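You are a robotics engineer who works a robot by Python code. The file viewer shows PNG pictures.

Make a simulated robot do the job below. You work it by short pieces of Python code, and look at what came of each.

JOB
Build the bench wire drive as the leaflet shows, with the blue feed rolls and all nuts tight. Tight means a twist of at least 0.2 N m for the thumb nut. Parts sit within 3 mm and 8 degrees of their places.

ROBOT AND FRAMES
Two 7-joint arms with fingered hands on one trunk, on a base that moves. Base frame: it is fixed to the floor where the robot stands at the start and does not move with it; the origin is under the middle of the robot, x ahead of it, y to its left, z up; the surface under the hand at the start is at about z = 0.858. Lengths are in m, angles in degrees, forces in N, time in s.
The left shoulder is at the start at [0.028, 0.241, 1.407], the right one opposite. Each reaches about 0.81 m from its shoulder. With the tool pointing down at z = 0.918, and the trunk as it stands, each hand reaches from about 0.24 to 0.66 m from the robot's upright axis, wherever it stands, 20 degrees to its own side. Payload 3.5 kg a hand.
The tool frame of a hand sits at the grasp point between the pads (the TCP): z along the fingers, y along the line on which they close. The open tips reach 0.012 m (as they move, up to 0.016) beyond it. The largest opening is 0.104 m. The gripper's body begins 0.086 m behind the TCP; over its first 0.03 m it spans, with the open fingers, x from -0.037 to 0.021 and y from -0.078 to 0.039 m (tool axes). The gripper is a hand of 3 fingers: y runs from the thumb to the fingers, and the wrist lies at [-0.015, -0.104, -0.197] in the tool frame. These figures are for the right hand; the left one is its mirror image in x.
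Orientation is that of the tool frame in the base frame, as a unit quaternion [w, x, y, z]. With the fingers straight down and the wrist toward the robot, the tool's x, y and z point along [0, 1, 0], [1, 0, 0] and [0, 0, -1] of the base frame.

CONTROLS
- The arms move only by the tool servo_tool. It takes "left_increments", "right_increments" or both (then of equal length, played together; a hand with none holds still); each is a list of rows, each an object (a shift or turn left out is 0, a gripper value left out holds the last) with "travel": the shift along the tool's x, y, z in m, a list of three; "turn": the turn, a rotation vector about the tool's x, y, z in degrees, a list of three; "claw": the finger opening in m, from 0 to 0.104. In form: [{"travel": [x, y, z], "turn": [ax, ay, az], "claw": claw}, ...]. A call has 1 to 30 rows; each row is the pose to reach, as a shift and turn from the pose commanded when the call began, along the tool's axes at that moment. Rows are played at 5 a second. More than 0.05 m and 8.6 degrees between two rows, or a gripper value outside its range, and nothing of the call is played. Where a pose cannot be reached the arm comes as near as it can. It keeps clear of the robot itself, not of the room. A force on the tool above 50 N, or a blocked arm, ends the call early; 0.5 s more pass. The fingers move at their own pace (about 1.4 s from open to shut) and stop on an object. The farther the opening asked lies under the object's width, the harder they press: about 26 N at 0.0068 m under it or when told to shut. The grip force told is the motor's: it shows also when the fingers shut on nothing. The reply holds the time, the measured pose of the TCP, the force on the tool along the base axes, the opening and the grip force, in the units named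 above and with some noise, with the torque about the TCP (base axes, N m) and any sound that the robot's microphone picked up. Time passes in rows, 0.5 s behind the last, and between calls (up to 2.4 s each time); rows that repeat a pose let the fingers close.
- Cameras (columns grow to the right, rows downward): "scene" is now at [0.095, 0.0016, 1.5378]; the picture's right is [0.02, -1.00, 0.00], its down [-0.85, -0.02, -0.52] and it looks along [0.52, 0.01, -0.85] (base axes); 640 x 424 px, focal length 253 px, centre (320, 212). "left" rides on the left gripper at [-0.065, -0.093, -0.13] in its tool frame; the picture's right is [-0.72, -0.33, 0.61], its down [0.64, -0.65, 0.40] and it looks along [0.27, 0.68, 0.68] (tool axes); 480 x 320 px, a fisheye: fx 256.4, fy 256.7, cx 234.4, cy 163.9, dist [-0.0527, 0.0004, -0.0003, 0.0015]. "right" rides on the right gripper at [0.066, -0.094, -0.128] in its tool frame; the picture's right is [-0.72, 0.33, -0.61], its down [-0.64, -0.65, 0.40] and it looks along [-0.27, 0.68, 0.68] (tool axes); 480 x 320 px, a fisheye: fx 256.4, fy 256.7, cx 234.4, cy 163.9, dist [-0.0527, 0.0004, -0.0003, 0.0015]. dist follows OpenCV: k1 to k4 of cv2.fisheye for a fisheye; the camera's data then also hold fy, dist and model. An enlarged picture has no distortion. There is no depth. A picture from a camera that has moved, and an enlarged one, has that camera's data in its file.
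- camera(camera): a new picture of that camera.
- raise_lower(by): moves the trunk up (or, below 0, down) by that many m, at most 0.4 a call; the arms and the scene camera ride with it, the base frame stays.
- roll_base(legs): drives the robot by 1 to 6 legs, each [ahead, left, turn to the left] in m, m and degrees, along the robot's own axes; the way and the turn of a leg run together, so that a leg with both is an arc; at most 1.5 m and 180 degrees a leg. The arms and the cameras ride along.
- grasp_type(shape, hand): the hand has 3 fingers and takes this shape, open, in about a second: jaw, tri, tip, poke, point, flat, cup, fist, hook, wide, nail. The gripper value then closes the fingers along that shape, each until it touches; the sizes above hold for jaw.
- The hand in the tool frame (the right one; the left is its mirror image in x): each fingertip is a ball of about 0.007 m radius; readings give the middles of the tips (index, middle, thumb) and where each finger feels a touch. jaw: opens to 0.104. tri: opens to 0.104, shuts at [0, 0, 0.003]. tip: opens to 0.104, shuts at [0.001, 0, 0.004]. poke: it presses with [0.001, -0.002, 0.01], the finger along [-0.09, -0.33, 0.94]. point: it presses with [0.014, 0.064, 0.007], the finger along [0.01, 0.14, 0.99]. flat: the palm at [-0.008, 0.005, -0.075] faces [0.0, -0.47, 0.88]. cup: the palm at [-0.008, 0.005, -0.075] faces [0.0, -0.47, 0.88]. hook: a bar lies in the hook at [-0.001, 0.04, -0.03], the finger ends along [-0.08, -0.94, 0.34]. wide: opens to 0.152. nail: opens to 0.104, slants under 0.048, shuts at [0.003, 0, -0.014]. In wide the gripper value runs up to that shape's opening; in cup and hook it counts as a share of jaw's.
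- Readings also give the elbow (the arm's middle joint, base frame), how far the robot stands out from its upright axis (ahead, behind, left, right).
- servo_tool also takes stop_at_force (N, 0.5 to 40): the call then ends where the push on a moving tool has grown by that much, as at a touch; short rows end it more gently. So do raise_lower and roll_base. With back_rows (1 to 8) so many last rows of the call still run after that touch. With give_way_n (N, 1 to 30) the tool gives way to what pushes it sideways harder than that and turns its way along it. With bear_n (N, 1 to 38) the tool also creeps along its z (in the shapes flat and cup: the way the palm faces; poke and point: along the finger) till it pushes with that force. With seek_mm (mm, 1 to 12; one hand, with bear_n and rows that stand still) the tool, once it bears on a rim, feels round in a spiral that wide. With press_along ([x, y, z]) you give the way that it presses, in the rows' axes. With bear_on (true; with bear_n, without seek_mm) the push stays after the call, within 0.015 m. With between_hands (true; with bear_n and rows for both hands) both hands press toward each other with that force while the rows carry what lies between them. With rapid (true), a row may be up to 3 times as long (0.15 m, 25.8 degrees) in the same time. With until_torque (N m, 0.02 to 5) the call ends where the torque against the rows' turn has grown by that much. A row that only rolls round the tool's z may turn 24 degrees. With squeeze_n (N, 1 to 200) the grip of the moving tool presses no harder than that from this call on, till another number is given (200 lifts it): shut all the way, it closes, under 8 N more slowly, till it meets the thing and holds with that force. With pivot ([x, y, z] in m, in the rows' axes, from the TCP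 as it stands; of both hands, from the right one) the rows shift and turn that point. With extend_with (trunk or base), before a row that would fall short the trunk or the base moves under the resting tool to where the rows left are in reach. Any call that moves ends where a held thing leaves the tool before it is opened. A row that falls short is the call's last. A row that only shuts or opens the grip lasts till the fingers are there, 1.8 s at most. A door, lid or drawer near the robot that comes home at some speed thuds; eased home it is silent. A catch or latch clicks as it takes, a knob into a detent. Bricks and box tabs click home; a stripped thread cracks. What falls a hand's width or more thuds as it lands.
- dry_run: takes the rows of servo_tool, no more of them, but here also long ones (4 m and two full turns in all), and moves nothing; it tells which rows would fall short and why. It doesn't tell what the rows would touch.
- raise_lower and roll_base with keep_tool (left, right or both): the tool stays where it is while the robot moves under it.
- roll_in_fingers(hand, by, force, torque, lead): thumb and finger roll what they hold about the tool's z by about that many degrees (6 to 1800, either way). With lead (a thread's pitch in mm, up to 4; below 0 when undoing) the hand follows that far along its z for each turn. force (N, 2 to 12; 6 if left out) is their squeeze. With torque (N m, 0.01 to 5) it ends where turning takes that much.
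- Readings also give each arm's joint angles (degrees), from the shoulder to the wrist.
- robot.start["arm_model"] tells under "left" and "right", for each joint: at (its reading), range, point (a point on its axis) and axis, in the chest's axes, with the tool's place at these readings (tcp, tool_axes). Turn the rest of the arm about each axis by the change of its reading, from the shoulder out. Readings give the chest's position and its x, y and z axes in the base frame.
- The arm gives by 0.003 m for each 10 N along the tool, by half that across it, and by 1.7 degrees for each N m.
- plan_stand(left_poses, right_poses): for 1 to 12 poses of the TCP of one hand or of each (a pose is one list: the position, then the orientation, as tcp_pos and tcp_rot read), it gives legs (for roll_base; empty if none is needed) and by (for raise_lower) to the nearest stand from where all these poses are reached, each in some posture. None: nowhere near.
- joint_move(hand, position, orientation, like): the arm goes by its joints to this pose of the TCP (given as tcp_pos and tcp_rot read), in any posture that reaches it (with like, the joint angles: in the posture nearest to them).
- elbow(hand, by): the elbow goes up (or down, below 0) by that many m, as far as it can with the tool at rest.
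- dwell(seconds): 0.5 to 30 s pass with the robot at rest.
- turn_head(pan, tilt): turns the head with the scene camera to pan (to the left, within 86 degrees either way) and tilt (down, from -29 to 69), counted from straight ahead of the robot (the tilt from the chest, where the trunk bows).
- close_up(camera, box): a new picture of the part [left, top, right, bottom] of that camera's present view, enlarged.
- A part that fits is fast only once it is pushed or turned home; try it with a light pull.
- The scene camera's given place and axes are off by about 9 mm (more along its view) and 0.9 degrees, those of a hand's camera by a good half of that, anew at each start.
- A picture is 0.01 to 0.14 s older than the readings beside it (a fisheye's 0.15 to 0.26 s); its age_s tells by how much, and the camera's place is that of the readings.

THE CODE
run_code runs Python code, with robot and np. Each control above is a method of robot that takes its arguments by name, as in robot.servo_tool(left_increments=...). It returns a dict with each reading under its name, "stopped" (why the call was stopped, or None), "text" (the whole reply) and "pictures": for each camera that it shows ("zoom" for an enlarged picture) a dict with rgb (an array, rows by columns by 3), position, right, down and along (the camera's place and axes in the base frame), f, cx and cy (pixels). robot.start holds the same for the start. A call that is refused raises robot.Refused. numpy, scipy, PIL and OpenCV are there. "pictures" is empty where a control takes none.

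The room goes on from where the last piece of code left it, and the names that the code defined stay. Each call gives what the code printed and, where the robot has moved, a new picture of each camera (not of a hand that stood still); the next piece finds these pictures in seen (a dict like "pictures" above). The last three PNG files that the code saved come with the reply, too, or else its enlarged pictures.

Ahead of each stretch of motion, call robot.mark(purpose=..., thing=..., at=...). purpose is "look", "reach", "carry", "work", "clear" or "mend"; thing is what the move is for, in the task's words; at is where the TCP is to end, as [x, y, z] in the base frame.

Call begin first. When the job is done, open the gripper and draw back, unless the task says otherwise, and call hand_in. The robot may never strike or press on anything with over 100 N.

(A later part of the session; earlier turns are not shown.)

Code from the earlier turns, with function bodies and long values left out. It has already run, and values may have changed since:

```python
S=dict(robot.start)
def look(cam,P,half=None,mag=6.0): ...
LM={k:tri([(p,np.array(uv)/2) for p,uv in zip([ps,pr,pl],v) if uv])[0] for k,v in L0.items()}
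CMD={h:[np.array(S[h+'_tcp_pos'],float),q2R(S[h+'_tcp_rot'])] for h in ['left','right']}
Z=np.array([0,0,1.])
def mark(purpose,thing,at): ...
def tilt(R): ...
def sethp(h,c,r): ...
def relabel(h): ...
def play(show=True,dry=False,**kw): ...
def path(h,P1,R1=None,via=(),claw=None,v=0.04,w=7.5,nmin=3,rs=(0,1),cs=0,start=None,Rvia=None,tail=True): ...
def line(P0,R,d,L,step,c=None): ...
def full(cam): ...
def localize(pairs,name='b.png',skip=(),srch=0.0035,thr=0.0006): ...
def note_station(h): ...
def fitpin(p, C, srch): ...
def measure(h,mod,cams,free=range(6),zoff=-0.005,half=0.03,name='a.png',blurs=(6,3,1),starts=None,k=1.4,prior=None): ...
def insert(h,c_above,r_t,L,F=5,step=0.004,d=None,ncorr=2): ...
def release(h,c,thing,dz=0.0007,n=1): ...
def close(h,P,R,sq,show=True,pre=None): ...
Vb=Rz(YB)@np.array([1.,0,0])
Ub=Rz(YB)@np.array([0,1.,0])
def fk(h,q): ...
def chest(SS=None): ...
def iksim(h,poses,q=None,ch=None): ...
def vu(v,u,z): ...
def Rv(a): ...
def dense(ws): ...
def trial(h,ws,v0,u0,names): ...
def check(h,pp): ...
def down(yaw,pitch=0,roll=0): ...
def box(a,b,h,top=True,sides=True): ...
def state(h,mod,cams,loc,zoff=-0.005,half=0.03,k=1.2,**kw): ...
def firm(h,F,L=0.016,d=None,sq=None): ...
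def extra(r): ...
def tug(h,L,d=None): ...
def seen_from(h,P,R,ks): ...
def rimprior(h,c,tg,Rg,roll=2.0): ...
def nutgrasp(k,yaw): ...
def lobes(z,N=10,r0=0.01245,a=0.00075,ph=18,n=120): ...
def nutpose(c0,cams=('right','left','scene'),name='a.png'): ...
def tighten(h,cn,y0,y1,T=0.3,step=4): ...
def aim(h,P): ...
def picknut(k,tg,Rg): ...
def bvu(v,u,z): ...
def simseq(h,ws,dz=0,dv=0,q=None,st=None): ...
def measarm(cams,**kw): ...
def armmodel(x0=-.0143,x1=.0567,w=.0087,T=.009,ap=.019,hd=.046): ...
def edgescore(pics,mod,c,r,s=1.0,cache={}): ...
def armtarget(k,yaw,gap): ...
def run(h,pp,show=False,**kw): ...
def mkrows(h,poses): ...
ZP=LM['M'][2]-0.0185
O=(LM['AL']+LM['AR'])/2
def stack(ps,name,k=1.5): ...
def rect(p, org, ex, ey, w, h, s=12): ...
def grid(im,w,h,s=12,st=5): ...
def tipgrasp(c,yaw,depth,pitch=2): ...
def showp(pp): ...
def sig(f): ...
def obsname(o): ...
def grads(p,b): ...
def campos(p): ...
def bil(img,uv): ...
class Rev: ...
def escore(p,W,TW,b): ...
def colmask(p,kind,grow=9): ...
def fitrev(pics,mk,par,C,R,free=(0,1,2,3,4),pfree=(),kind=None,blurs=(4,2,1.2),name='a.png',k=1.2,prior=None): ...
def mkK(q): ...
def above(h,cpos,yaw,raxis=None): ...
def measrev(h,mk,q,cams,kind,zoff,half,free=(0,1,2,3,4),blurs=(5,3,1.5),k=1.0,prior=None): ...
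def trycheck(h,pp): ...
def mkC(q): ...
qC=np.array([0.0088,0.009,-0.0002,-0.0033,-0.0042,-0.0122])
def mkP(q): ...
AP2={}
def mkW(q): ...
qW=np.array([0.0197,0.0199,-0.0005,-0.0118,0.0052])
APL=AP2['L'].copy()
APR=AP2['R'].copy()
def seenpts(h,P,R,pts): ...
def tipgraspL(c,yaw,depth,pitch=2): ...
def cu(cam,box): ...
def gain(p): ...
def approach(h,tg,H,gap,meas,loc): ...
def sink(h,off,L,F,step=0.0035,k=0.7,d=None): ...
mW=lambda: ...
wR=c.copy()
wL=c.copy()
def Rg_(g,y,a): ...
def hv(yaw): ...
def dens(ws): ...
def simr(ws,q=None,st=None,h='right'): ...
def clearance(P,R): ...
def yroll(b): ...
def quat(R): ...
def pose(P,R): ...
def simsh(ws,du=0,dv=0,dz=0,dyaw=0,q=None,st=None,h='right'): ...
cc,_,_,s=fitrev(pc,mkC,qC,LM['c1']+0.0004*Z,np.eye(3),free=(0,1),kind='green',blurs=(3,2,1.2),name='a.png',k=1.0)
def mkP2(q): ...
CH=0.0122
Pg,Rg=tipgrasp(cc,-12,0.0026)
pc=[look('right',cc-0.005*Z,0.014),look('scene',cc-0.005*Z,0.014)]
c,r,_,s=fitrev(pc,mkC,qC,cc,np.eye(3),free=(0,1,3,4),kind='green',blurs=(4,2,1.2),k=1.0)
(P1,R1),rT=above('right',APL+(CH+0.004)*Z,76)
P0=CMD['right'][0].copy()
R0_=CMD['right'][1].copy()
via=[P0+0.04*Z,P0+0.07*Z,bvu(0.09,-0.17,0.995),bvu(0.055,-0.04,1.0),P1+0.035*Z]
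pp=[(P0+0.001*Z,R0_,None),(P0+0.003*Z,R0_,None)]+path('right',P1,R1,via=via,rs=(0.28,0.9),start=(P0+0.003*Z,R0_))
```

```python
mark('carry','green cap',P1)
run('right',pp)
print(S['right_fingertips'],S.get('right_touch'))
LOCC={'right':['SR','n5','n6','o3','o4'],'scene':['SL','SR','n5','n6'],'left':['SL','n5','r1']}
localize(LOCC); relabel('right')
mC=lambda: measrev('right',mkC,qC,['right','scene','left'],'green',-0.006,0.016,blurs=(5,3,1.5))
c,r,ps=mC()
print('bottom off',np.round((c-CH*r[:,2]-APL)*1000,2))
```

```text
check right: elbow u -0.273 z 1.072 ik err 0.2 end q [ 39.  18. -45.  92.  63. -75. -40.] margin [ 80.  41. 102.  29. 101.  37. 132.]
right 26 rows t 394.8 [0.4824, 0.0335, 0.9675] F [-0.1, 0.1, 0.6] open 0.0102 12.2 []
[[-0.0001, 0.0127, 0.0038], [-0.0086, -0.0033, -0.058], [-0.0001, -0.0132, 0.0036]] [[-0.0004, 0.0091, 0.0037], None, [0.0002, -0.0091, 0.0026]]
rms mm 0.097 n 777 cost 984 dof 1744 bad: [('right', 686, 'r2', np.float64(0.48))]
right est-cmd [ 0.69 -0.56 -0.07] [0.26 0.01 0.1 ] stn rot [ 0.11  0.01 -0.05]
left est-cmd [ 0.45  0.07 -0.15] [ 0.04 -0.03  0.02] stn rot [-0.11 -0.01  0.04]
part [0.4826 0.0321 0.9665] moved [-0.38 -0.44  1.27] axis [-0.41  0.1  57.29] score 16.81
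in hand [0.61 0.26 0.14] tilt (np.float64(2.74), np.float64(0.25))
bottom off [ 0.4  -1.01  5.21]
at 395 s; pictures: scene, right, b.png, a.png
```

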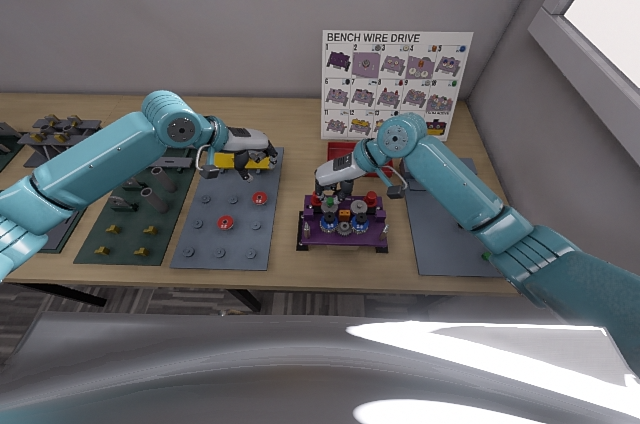

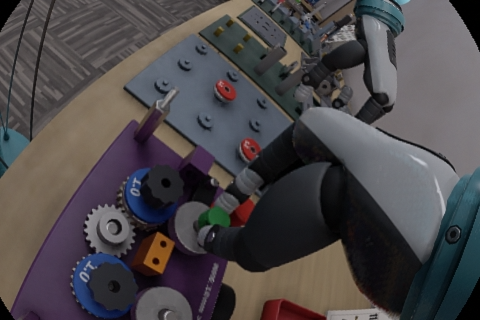

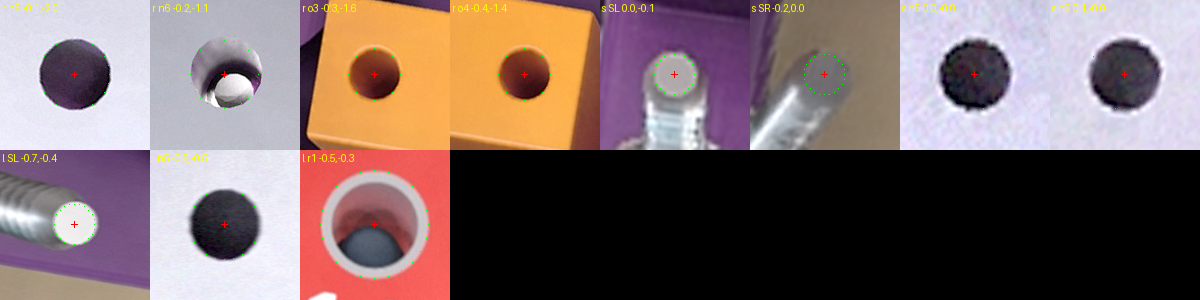

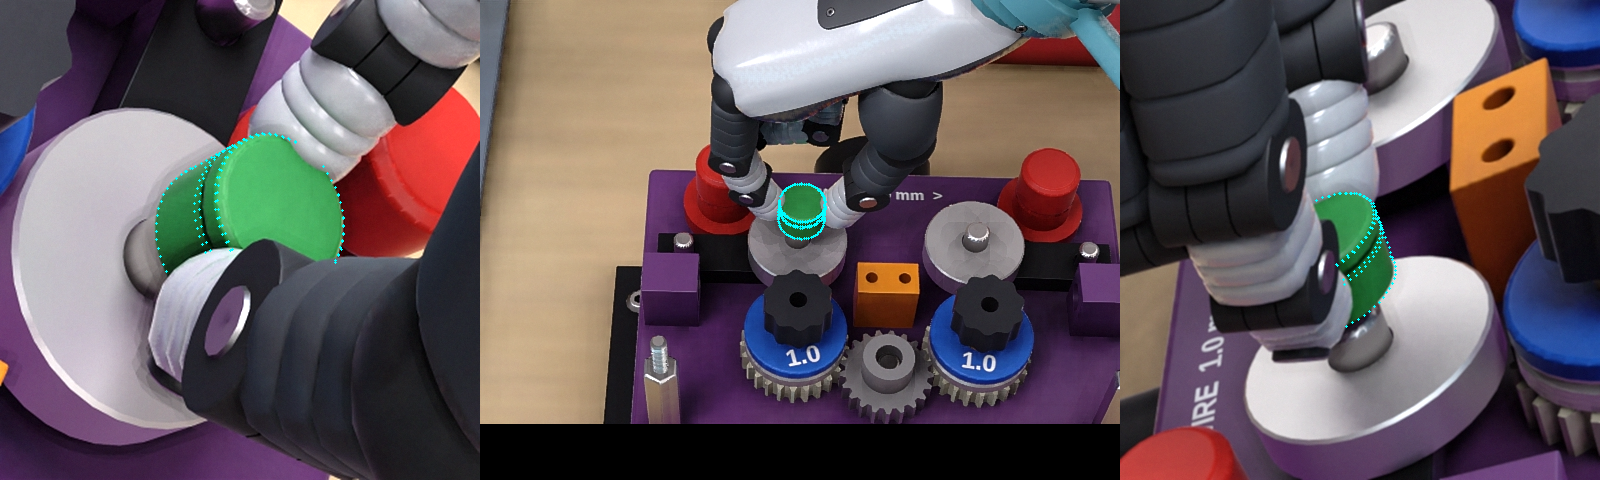

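```python
mark('carry','green cap',CMD['right'][0]-0.013*Z)
c,r,off=approach('right',APL,CH,0.0015,mC,LOCC)
if np.linalg.norm(off[:2])<0.0013:
    sink('right',off,off[2]+0.0078+0.005,5,step=0.003,k=0.85)
    localize(LOCC); relabel('right'); c,r,ps=mC()
    print('off',np.round((c-CH*r[:,2]-APL)*1000,2),'bottom above plate',(c[2]-CH-ZP)*1000,S.get('right_touch'))
```

```text
check right: elbow u -0.185 z 1.103 ik err 0.0 end q [ 39.  18. -45.  91.  63. -75. -40.] margin [105.  41. 102.  52. 101.  40. 132.]
right 3 rows t 395.7 [0.4839, 0.0326, 0.9639] F [0.3, -0.6, 0.7] open 0.0102 11.8 []
rms mm 0.102 n 788 cost 1004 dof 1769 bad: [('right', 686, 'r2', np.float64(0.48)), ('scene', 1406, 'SR', np.float64(0.96))]
drop scene SR 0.96
rms mm 0.096 n 787 cost 997 dof 1767 bad: [('right', 686, 'r2', np.float64(0.48))]
right est-cmd [ 0.2 -0.3  0.3] [-0.01  0.15  0.01] stn rot [0.08 0.01 0.02]
left est-cmd [ 0.39  0.08 -0.08] [ 0.04 -0.06  0.  ] stn rot [-0.09 -0.03  0.07]
part [0.4824 0.0329 0.9629] moved [-0.02  0.14 -0.2 ] axis [-0.28  0.88 57.29] score 16.42
in hand [0.66 0.39 0.34] tilt (np.float64(3.47), np.float64(0.87))
bottom off [ 0.24 -0.34  1.6 ] [0.3, -0.6, 0.7]
stopped in row 6 (right hand): the force on the tool changed by as much as was asked; the commanded pose now lies on the row's line, as far along as the tool got [] [-0.5, 0.3, 0.7]
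rms mm 0.101 n 798 cost 1024 dof 1792 bad: [('right', 686, 'r2', np.float64(0.48))]
drop scene SR 0.9
rms mm 0.096 n 797 cost 1017 dof 1790 bad: [('right', 686, 'r2', np.float64(0.48))]
right est-cmd [ 1.56  1.04 -1.22] [0.04 0.03 0.09] stn rot [ 0.05 -0.02  0.02]
left est-cmd [ 0.47  0.14 -0.38] [ 0.05 -0.06  0.03] stn rot [-0.12 -0.04  0.05]
part [0.4829 0.0334 0.9551] moved [0.39 0.23 1.26] axis [ 0.82 -0.54 57.29] score 17.09
in hand [ 0.35  0.76 -0.9 ] tilt (np.float64(2.21), np.float64(-0.58))
off [ 0.47  0.47 -6.15] bottom above plate 23.64364243233763 [[0.0008, 0.0091, 0.0029], None, [0.0004, -0.008, 0.0015]]
at 398 s; pictures: scene, right, b.png, a.png
```

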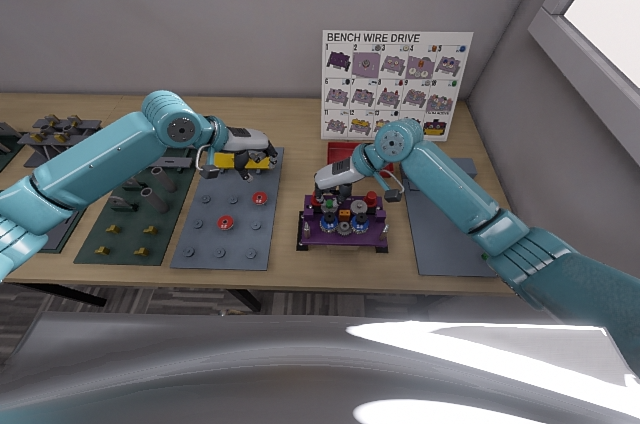

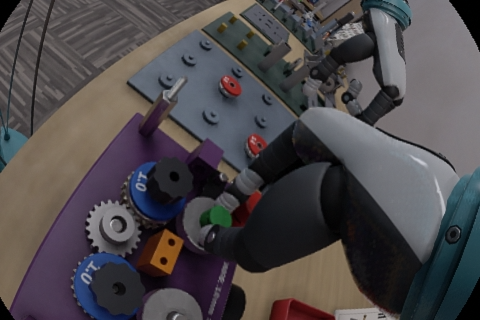

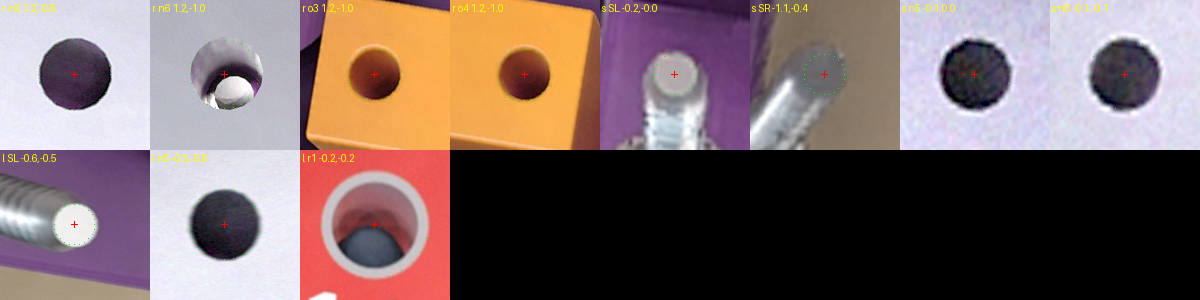

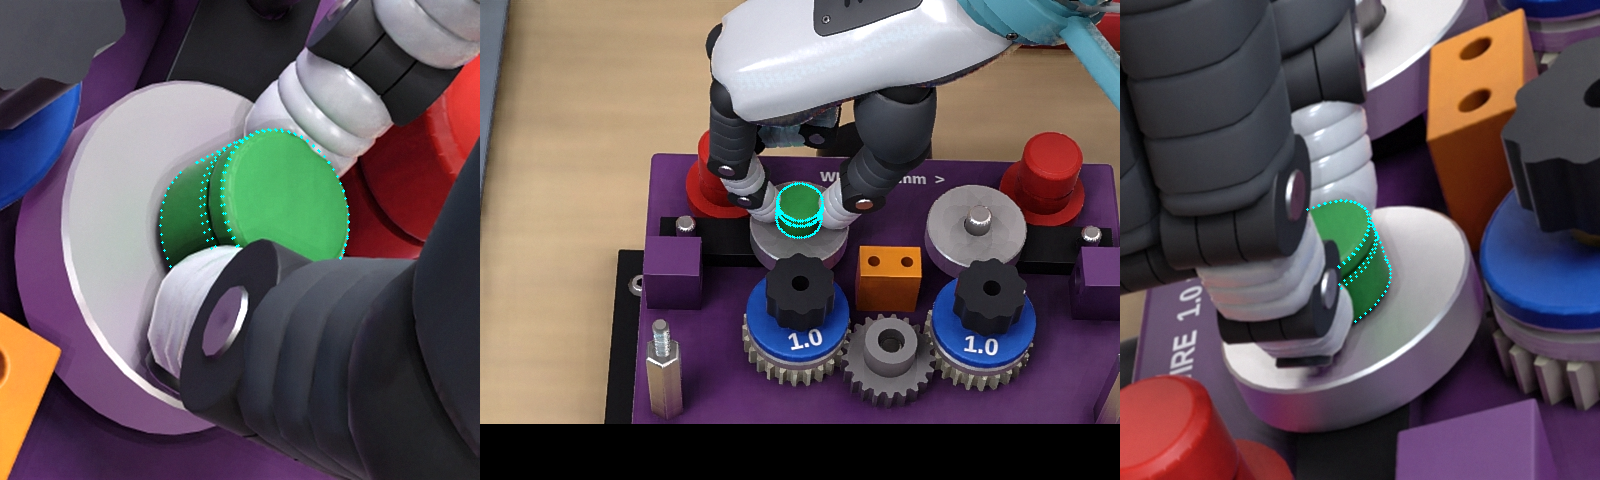

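```python
def presstop(h,top,F,thing,opn=0.023):
    P0,Rs=CMD[h][0].copy(),CMD[h][1].copy()
    Pt=top+0.0025*Z-Rs@np.array([0.0005 if h=='right' else -0.0005,-0.0003,0.011])
    mark('work',thing,Pt-0.004*Z)
    rows=[(P0,Rs,opn),(P0+0.4*(Pt-P0),Rs,None),(Pt+0.001*Z,Rs,None),(Pt+0.001*Z,Rs,0.0)]
    play(**{h:rows},squeeze_n=8,show=False); print(S['stopped'],S[h+'_fingertips'],S.get(h+'_touch'),S[h+'_force'],S[h+'_opening'])
    return Pt
Pt=presstop('right',c,15,'green cap')
localize(LOCC); relabel('right')
print((Pt-CMD['right'][0])*1000)
ps=[look(cm,c-0.003*Z,0.018) for cm in('right','scene','left')]
c2,r2,_,s=fitrev(ps,mkC,qC,c,np.eye(3),kind='green',blurs=(3,1.5),k=1.0); print((c2[2]-CH-ZP)*1000,s)
```

```text
None [[0.0015, 0.0051, 0.0043], [-0.0081, -0.0035, -0.049], [0.0009, -0.0057, 0.0029]] None [0.2, -0.3, 0.4] 0.0002
rms mm 0.103 n 808 cost 1040 dof 1818 bad: [('right', 686, 'r2', np.float64(0.48)), ('scene', 1440, 'SR', np.float64(1.08))]
drop scene SR 1.08
rms mm 0.096 n 807 cost 1031 dof 1816 bad: [('right', 686, 'r2', np.float64(0.48))]
right est-cmd [-0.35  1.03 -0.19] [ 0.01 -0.01  0.03] stn rot [-0.   -0.04  0.01]
left est-cmd [ 0.37  0.06 -0.12] [ 0.02 -0.05  0.01] stn rot [-0.09 -0.02  0.04]
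[ 0.3495 -1.0346 -0.8067]
23.972975636169846 17.535821173733797
at 401 s; pictures: scene, right, b.png, a.png
```

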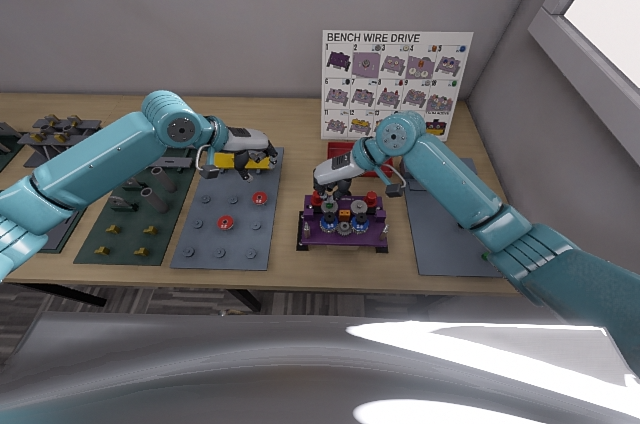

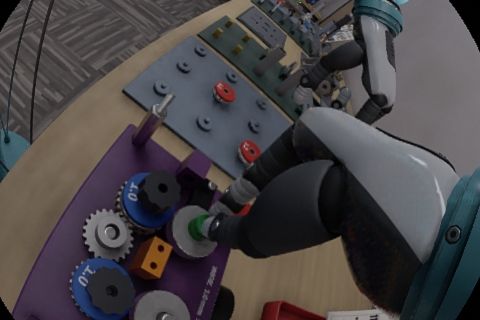

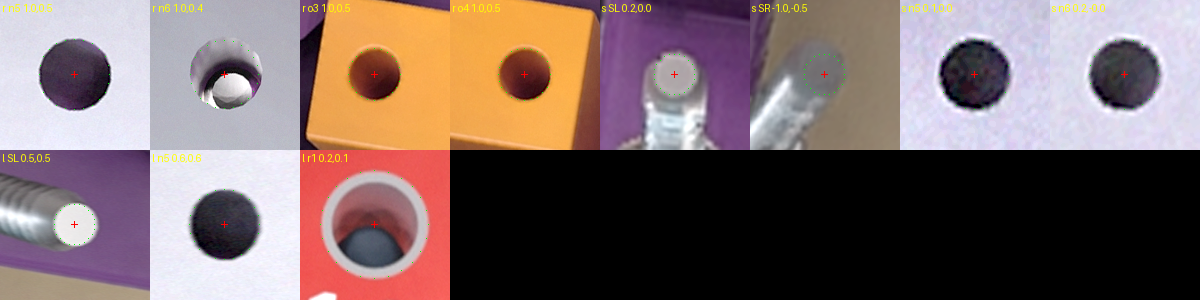

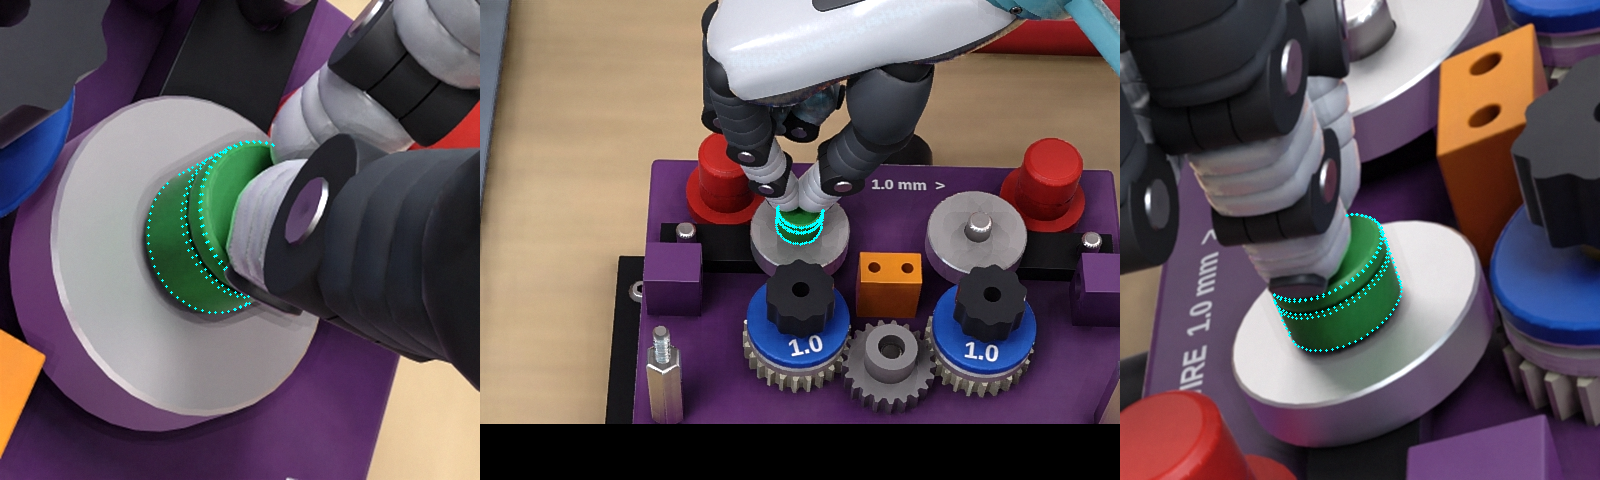

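```python
Rs=CMD['right'][1].copy()
play(right=line(Pt,Rs,-Z,0.012,0.002),stop_at_force=14,show=False)
print(S['stopped'],[l for l in S['text'].split('\n') if 'heard' in l],S['right_force'],S.get('right_touch'),S['right_tcp_pos'])
LOCC={'right':['SR','n5','n6','o3','o4'],'scene':['SL','n5','n6'],'left':['SL','n5','r1']}
localize(LOCC); relabel('right')
ps=[look(cm,c-0.003*Z,0.018) for cm in('right','scene','left')]
c2,r2,_,s=fitrev(ps,mkC,qC,c2-0.001*Z,np.eye(3),kind='green',blurs=(4,2,1.5),k=1.0); print((c2[2]-CH-ZP)*1000,s)
```

```text
stopped in row 6 (right hand): the force on the tool changed by as much as was asked; the commanded pose now lies on the row's line, as far along as the tool got [] [-0.1, 0.3, 1.3] None [0.4832, 0.0336, 0.9686]
rms mm 0.095 n 817 cost 1055 dof 1839 bad: [('right', 686, 'r2', np.float64(0.48))]
right est-cmd [ 1.54 -0.34 -1.79] [ 0.26 -0.09 -0.02] stn rot [ 0.09 -0.01 -0.01]
left est-cmd [ 0.55  0.14 -0.47] [ 0.05 -0.05  0.06] stn rot [-0.14 -0.03  0.03]
23.96112951637408 16.47827971592453
at 403 s; pictures: scene, b.png, a.png
```

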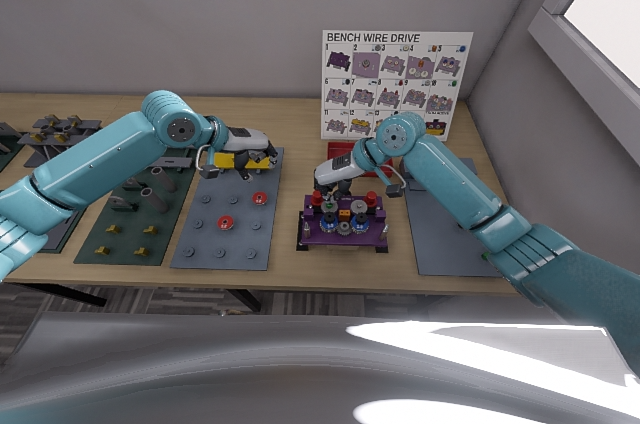

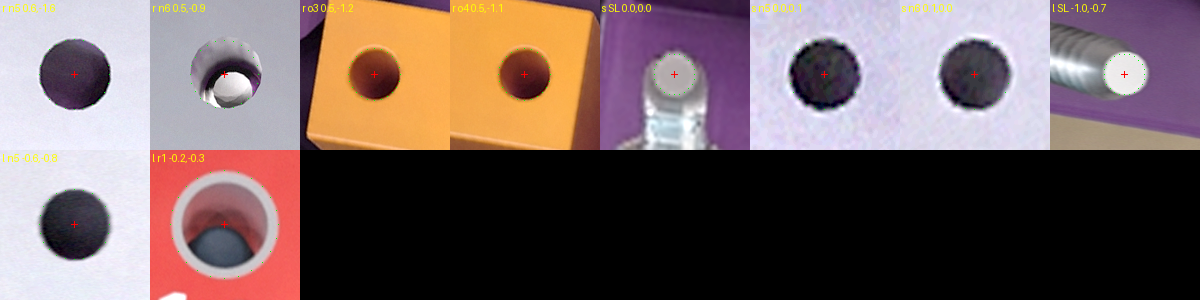

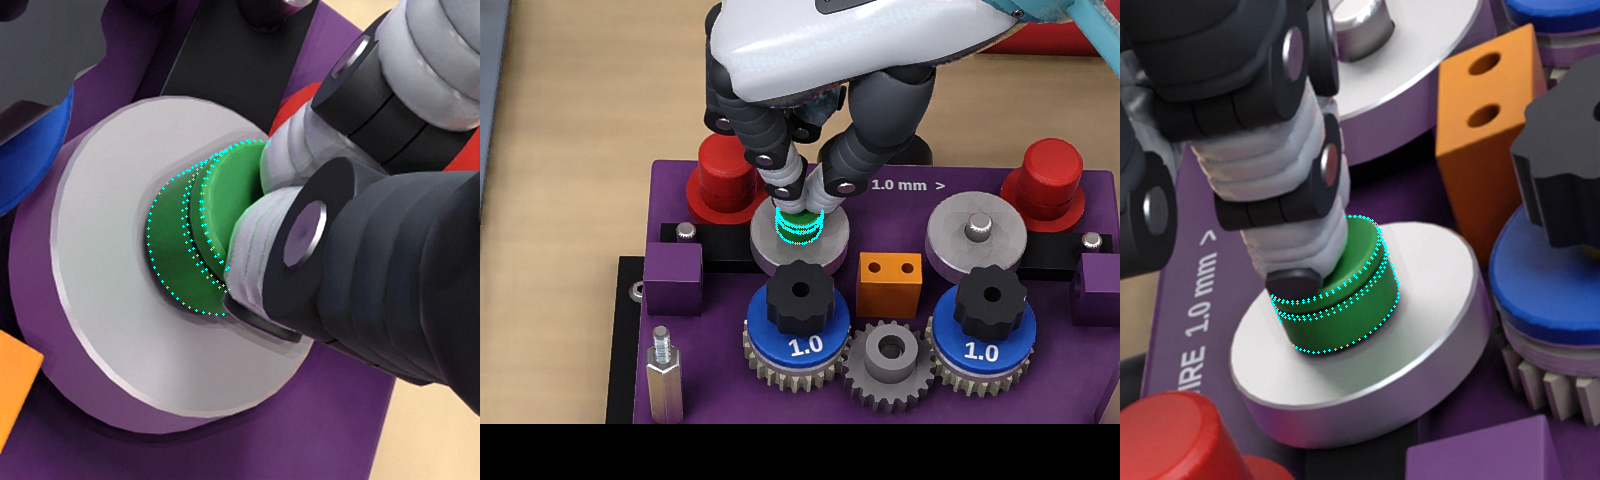

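```python
print(S['right_fingertips'])
Pc=CMD['right'][0].copy();Rs=CMD['right'][1].copy()
Pt2=c2-Rs@np.array([0.0005,-0.0003,0.011]);Pt2[2]=Pc[2];print((Pt2-Pc)*1000)
mark('work','green cap',Pt2-0.003*Z)
play(right=line(Pc+0.6*(Pt2-Pc),Rs,-Z,0.0175,0.0025),stop_at_force=26,show=False)
print(S['stopped'],[l for l in S['text'].split('\n') if 'heard' in l],S['right_force'],S.get('right_touch'),S['right_tcp_pos'],S['right_fingertips'])
localize(LOCC); relabel('right')
ps=[look(cm,c-0.003*Z,0.018) for cm in('right','scene','left')]
c2,r2,_,s=fitrev(ps,mkC,qC,c2-0.001*Z,np.eye(3),kind='green',blurs=(4,2,1.5),k=1.0); print((c2[2]-CH-ZP)*1000,s)
```

```text
[[0.0023, 0.003, 0.0036], [-0.0081, -0.0035, -0.049], [0.0001, -0.0077, 0.0044]]
[-1.5062 -0.0247  0.    ]
stopped in row 8 (right hand): the force on the tool changed by as much as was asked; the commanded pose now lies on the row's line, as far along as the tool got [] [0.4, -1.4, 3.3] None [0.4841, 0.0341, 0.9674] [[0.0023, 0.003, 0.0036], [-0.0075, -0.0014, -0.0588], [-0.0012, -0.0063, 0.0042]]
rms mm 0.095 n 827 cost 1068 dof 1862 bad: [('right', 686, 'r2', np.float64(0.48))]
right est-cmd [-0.15 -0.59 -0.51] [0.24 0.04 0.12] stn rot [0.06 0.02 0.02]
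left est-cmd [ 0.7  -0.06 -0.48] [ 0.04 -0.09  0.04] stn rot [-0.12 -0.05  0.04]
23.819311359859153 17.152295574037765
at 405 s; pictures: scene, b.png, a.png
```

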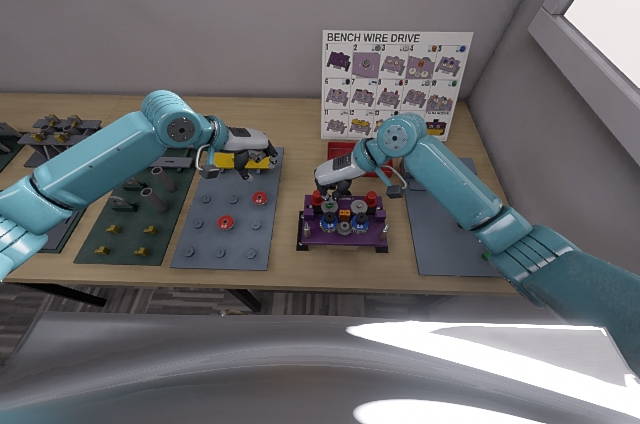

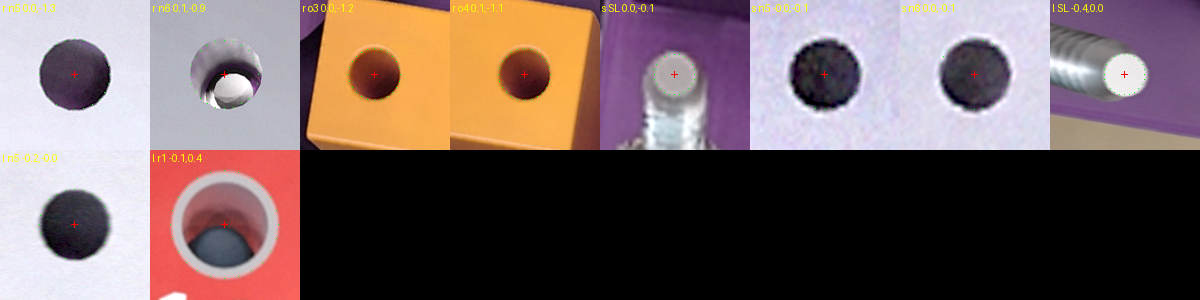

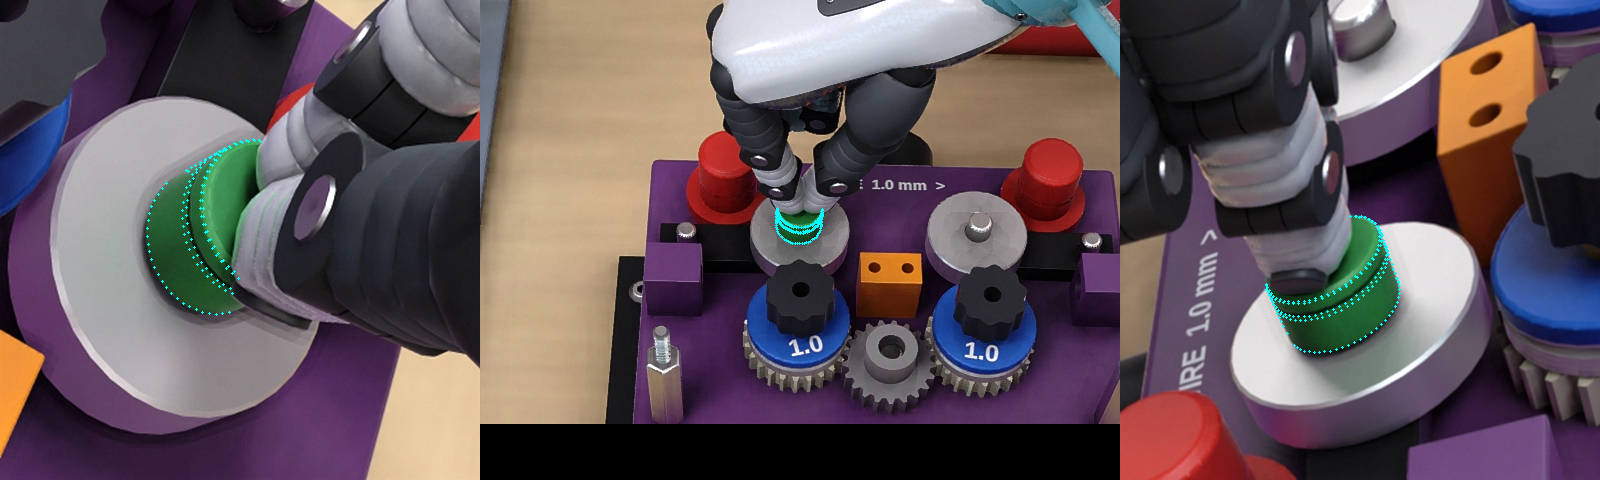

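```python
Pc=CMD['right'][0].copy();Rs=CMD['right'][1].copy()
Pg=c2-0.0032*Z-Rs@np.array([0.0007,-0.0003,0.0035])
mark('work','green cap',Pg)
play(right=[(Pc+0.0015*Z,Rs,0.027),(Pc+0.0015*Z,Rs,0.027),(Pc+0.5*(Pg-Pc),Rs,None),(Pg+0.001*Z,Rs,None),(Pg,Rs,None)],show=False)
print(S['stopped'],S['right_force'],S.get('right_touch'),S['right_opening'])
localize(LOCC); relabel('right'); print((Pg-CMD['right'][0])*1000)
close('right',Pg,Rs,12)
localize(LOCC); relabel('right')
ps=[look(cm,c2-0.006*Z,0.026) for cm in('right','scene','left')]
c3,r3,_,s=fitrev(ps,mkC,qC,c2,np.eye(3),kind='green',blurs=(4,2,1.5),k=1.0,name=None); print((c3[2]-CH-ZP)*1000,s); sethp('right',c3,r3)
w3,_,_,s=fitrev(ps,mkW,qW,wL,np.eye(3),blurs=(3,1.5),k=1.0,name=None); print('roller top',(w3[2]-ZP)*1000)
f0=np.array(S['right_force'])
tug('right',0.0025)
localize(LOCC); relabel('right')
ps=[look(cm,c2-0.006*Z,0.026) for cm in('right','scene','left')]
c4,r4,_,s=fitrev(ps,mkC,qC,c3+0.001*Z,np.eye(3),kind='green',blurs=(4,2,1.5),k=1.0); print('cap bottom',(c4[2]-CH-ZP)*1000,s)
w4,rw4,_,s=fitrev(ps,mkW,qW,wL+0.001*Z,np.eye(3),blurs=(4,2,1.5),k=1.0,name='c.png'); print('roller top',(w4[2]-ZP)*1000,np.degrees(rw4[:,2]),f0,S['right_force'])
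```

```text
None [-1.0, 0.4, -0.1] None 0.027
rms mm 0.094 n 837 cost 1085 dof 1885 bad: [('right', 686, 'r2', np.float64(0.48))]
right est-cmd [-1.28 -1.   -1.01] [-0.42  0.08 -0.  ] stn rot [ 0.06 -0.01  0.  ]
left est-cmd [0.38 0.08 0.09] [ 0.03 -0.05  0.01] stn rot [-0.09 -0.02  0.06]
[1.2846 0.9994 1.0128]
grip 0.0141 11.9 F [0.2, -0.9, 0.4] tips [[-0.0002, 0.0131, 0.0034], [-0.0083, -0.0024, -0.0543], [0.0003, -0.0136, 0.0037]] touch [[-0.0005, 0.0087, 0.0034], None, [0.0004, -0.0088, 0.003]] None
rms mm 0.094 n 847 cost 1095 dof 1905 bad: [('right', 686, 'r2', np.float64(0.48))]
right est-cmd [-0.49 -0.26 -0.08] [-0.01  0.12 -0.06] stn rot [ 0.06 -0.04  0.03]
left est-cmd [ 0.39 -0.07  0.03] [ 0.03 -0.06  0.  ] stn rot [-0.09 -0.03  0.06]
23.711493114778825 15.939647315303931
in hand [0.46 0.21 0.35] tilt (np.float64(2.66), np.float64(-0.19))
roller top 22.177360422867885
pull moved [-1.1 -0.7  2.3] [0.31, 0.03, -1.36] []
rms mm 0.094 n 857 cost 1105 dof 1928 bad: [('right', 686, 'r2', np.float64(0.48))]
right est-cmd [-0.25 -0.04 -0.67] [0.02 0.01 0.07] stn rot [ 0.05  0.01 -0.01]
left est-cmd [ 0.41  0.06 -0.01] [ 0.03 -0.06  0.01] stn rot [-0.08 -0.03  0.05]
cap bottom 25.076261418202293 15.935443004933475
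roller top 23.40564984491511 [-0.5135  0.2957 57.2927] [ 0.2 -0.9  0.4] [-0.5, -1.0, -1.1]
at 409 s; pictures: scene, right, b.png, a.png, c.png
```

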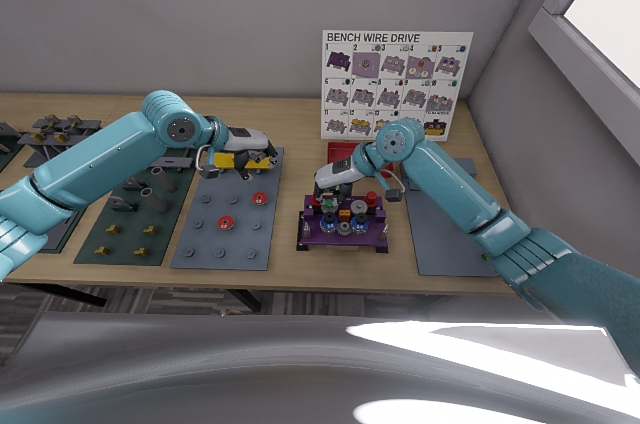

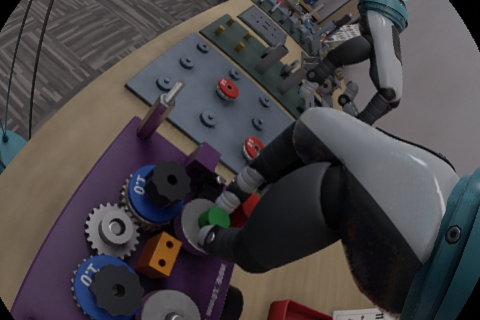

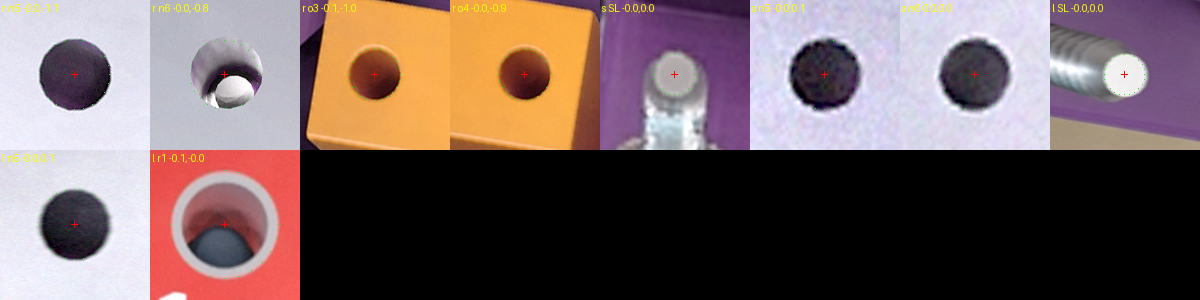

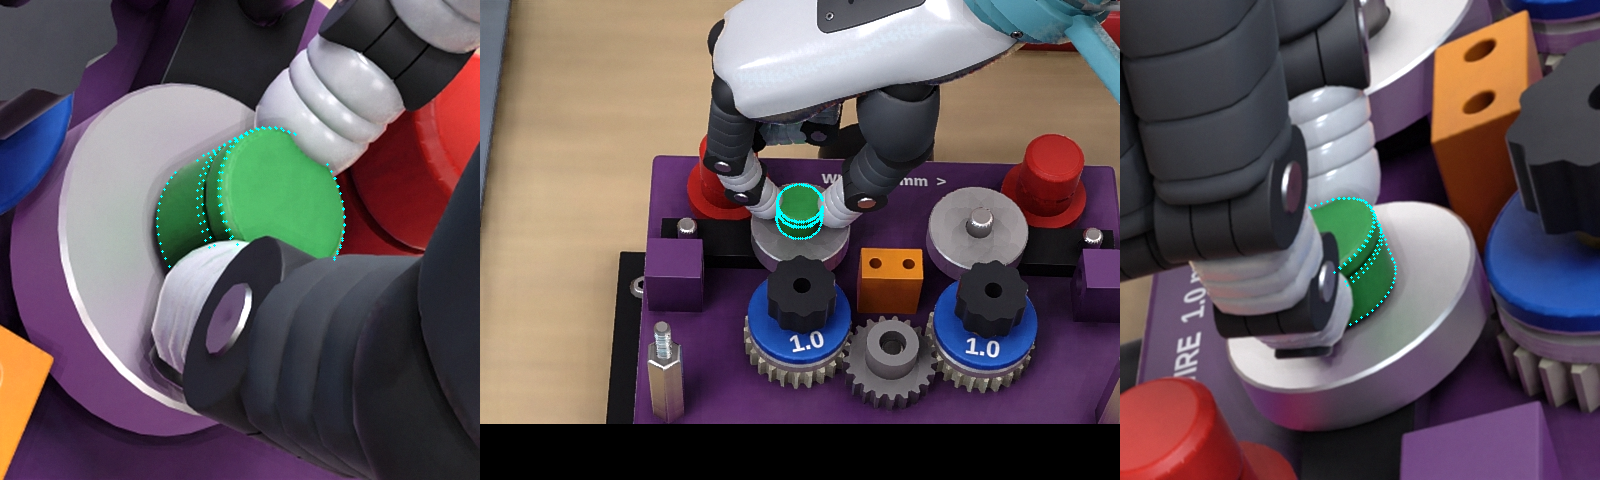

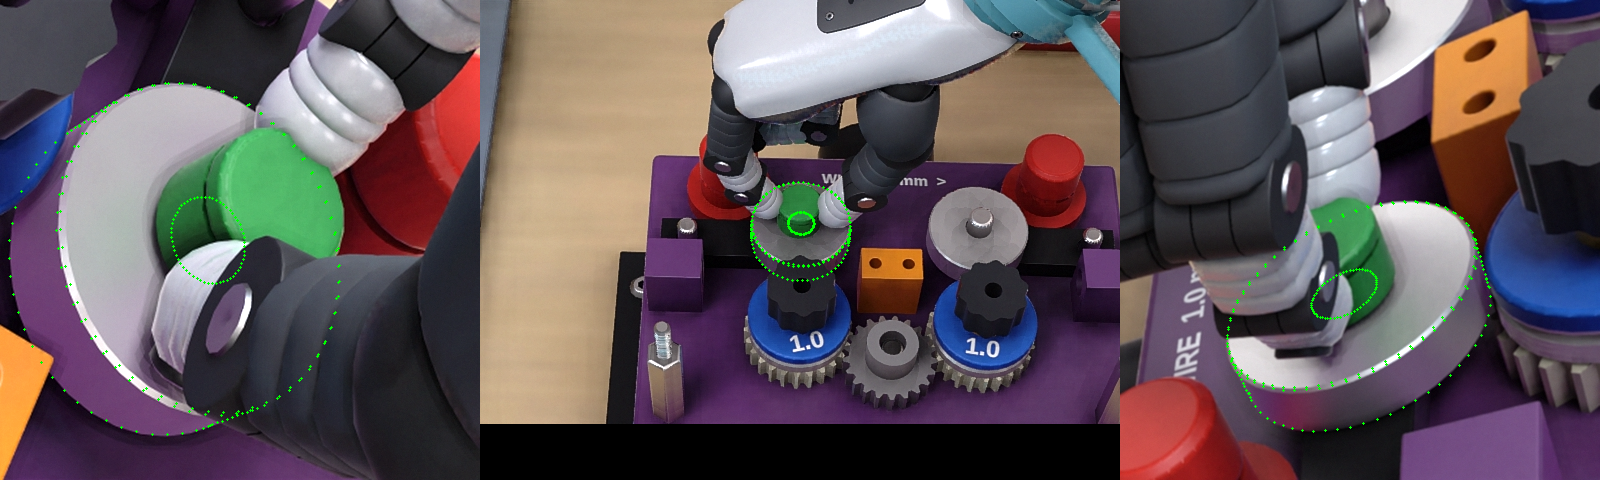

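```python
mark('work','green cap',CMD['right'][0]-0.002*Z)
P0,Rs=CMD['right'][0].copy(),CMD['right'][1].copy()
play(right=[(P0-0.0013*Z,Rs,None),(P0-0.0026*Z,Rs,None)],show=False); print(S['right_force'])
release('right',0.030,'green cap',dz=0.0005)
full('right');full('scene');full('left')
localize(LOCC); relabel('right')
ps=[look(cm,c2-0.006*Z,0.026) for cm in('right','scene','left')]
c4,r4,_,s=fitrev(ps,mkC,qC,c3,np.eye(3),kind='green',blurs=(4,2,1.5),k=1.0); print('cap bottom',(c4[2]-CH-ZP)*1000,s); capL=c4.copy()
w4,rw4,_,s=fitrev(ps,mkW,qW,wL,np.eye(3),blurs=(4,2,1.5),k=1.0,name=None); print('roller',np.round(np.r_[(w4-O)@Vb,(w4-O)@Ub,w4[2]-ZP]*1000,2),np.degrees(rw4[:,2]))
P0=CMD['right'][0].copy()
for yw in (-40,-50,-60):
    Pg,Rg=tipgrasp(LM['c2']+0.0004*Z,yw,0.0024); Ph=Pg+0.018*Z
    via=[P0+0.035*Z,P0+0.045*Z,bvu(0.05,-0.04,1.0),bvu(0.04,-0.14,0.985),bvu(-0.02,-0.25,0.94),Ph+np.array([0.004,0.008,0.03])]
    pp=path('right',Ph,Rg,via=via,rs=(0.08,0.78))
    print(yw,len(pp)); trycheck('right',pp)
showp(pp)
```

```text
[-1.4, -2.4, 0.5]
released [0.4829, 0.0342, 0.9574] [1.2, -0.4, 0.1] 0.0294 None
rms mm 0.093 n 867 cost 1113 dof 1948 bad: [('right', 686, 'r2', np.float64(0.48))]
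right est-cmd [ 0.09  0.18 -0.22] [ 0.05 -0.02  0.03] stn rot [ 0.06  0.03 -0.01]
left est-cmd [ 0.34  0.03 -0.05] [ 0.04 -0.05  0.01] stn rot [-0.09 -0.02  0.06]
cap bottom 23.830776123219376 20.4485754497091
roller [41.35 36.   21.98] [-0.8074 -0.5395 57.2875]
-40 27
  check right: elbow u -0.315 z 1.079 ik err 0.2 end q [-21.  31.   7. 120.   5. -66.  45.] margin [ 45.  41. 102.  16. 100.  39. 127.]
-50 29
  check right: elbow u -0.305 z 1.066 ik err 0.2 end q [-18.  27.   5. 120.  -3. -73.  53.] margin [ 48.  41. 102.  15. 100.  38. 119.]
-60 31
  check right: elbow u -0.295 z 1.056 ik err 0.1 end q [-15.  24.   3. 119.  -9. -80.  60.] margin [ 51.  41. 102.  14. 100.  31. 112.]
[ 42.  37. 958.] 76.0 None
[ 42.  37. 963.] 76.0 None
[ 43.  36. 973.] 75.6 None
[ 43.  29. 983.] 73.3 None
[ 43.  13. 989.] 68.6 None
[ 42.  -7. 991.] 61.9 None
[ 40. -30. 990.] 54.5 None
[ 37. -53. 988.] 47.1 None
[ 34. -75. 985.] 39.7 None
[ 30. -97. 981.] 32.4 None
[  25. -119.  977.] 25.0 None
[  20. -141.  972.] 17.6 None
[  14. -162.  967.] 10.3 None
[   8. -184.  961.] 2.9 None
[   2. -205.  955.] -4.5 None
[  -4. -226.  949.] -11.9 None
[ -11. -247.  943.] -19.2 None
[ -18. -268.  936.] -26.6 None
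[ -24. -288.  929.] -34.0 None
[ -30. -306.  922.] -41.3 None
[ -34. -320.  916.] -48.7 None
[ -38. -332.  910.] -54.7 None
[ -41. -341.  905.] -58.5 None
[ -43. -347.  901.] -60.0 None
[ -44. -352.  897.] -60.0 None
[ -45. -355.  893.] -60.0 None
[ -45. -357.  891.] -60.0 None
[ -45. -357.  889.] -60.0 None
[ -45. -358.  888.] -60.0 None
[ -45. -358.  888.] -60.0 None
[ -46. -358.  888.] -60.0 None
at 411 s; pictures: scene, right, b.png, a.png
```

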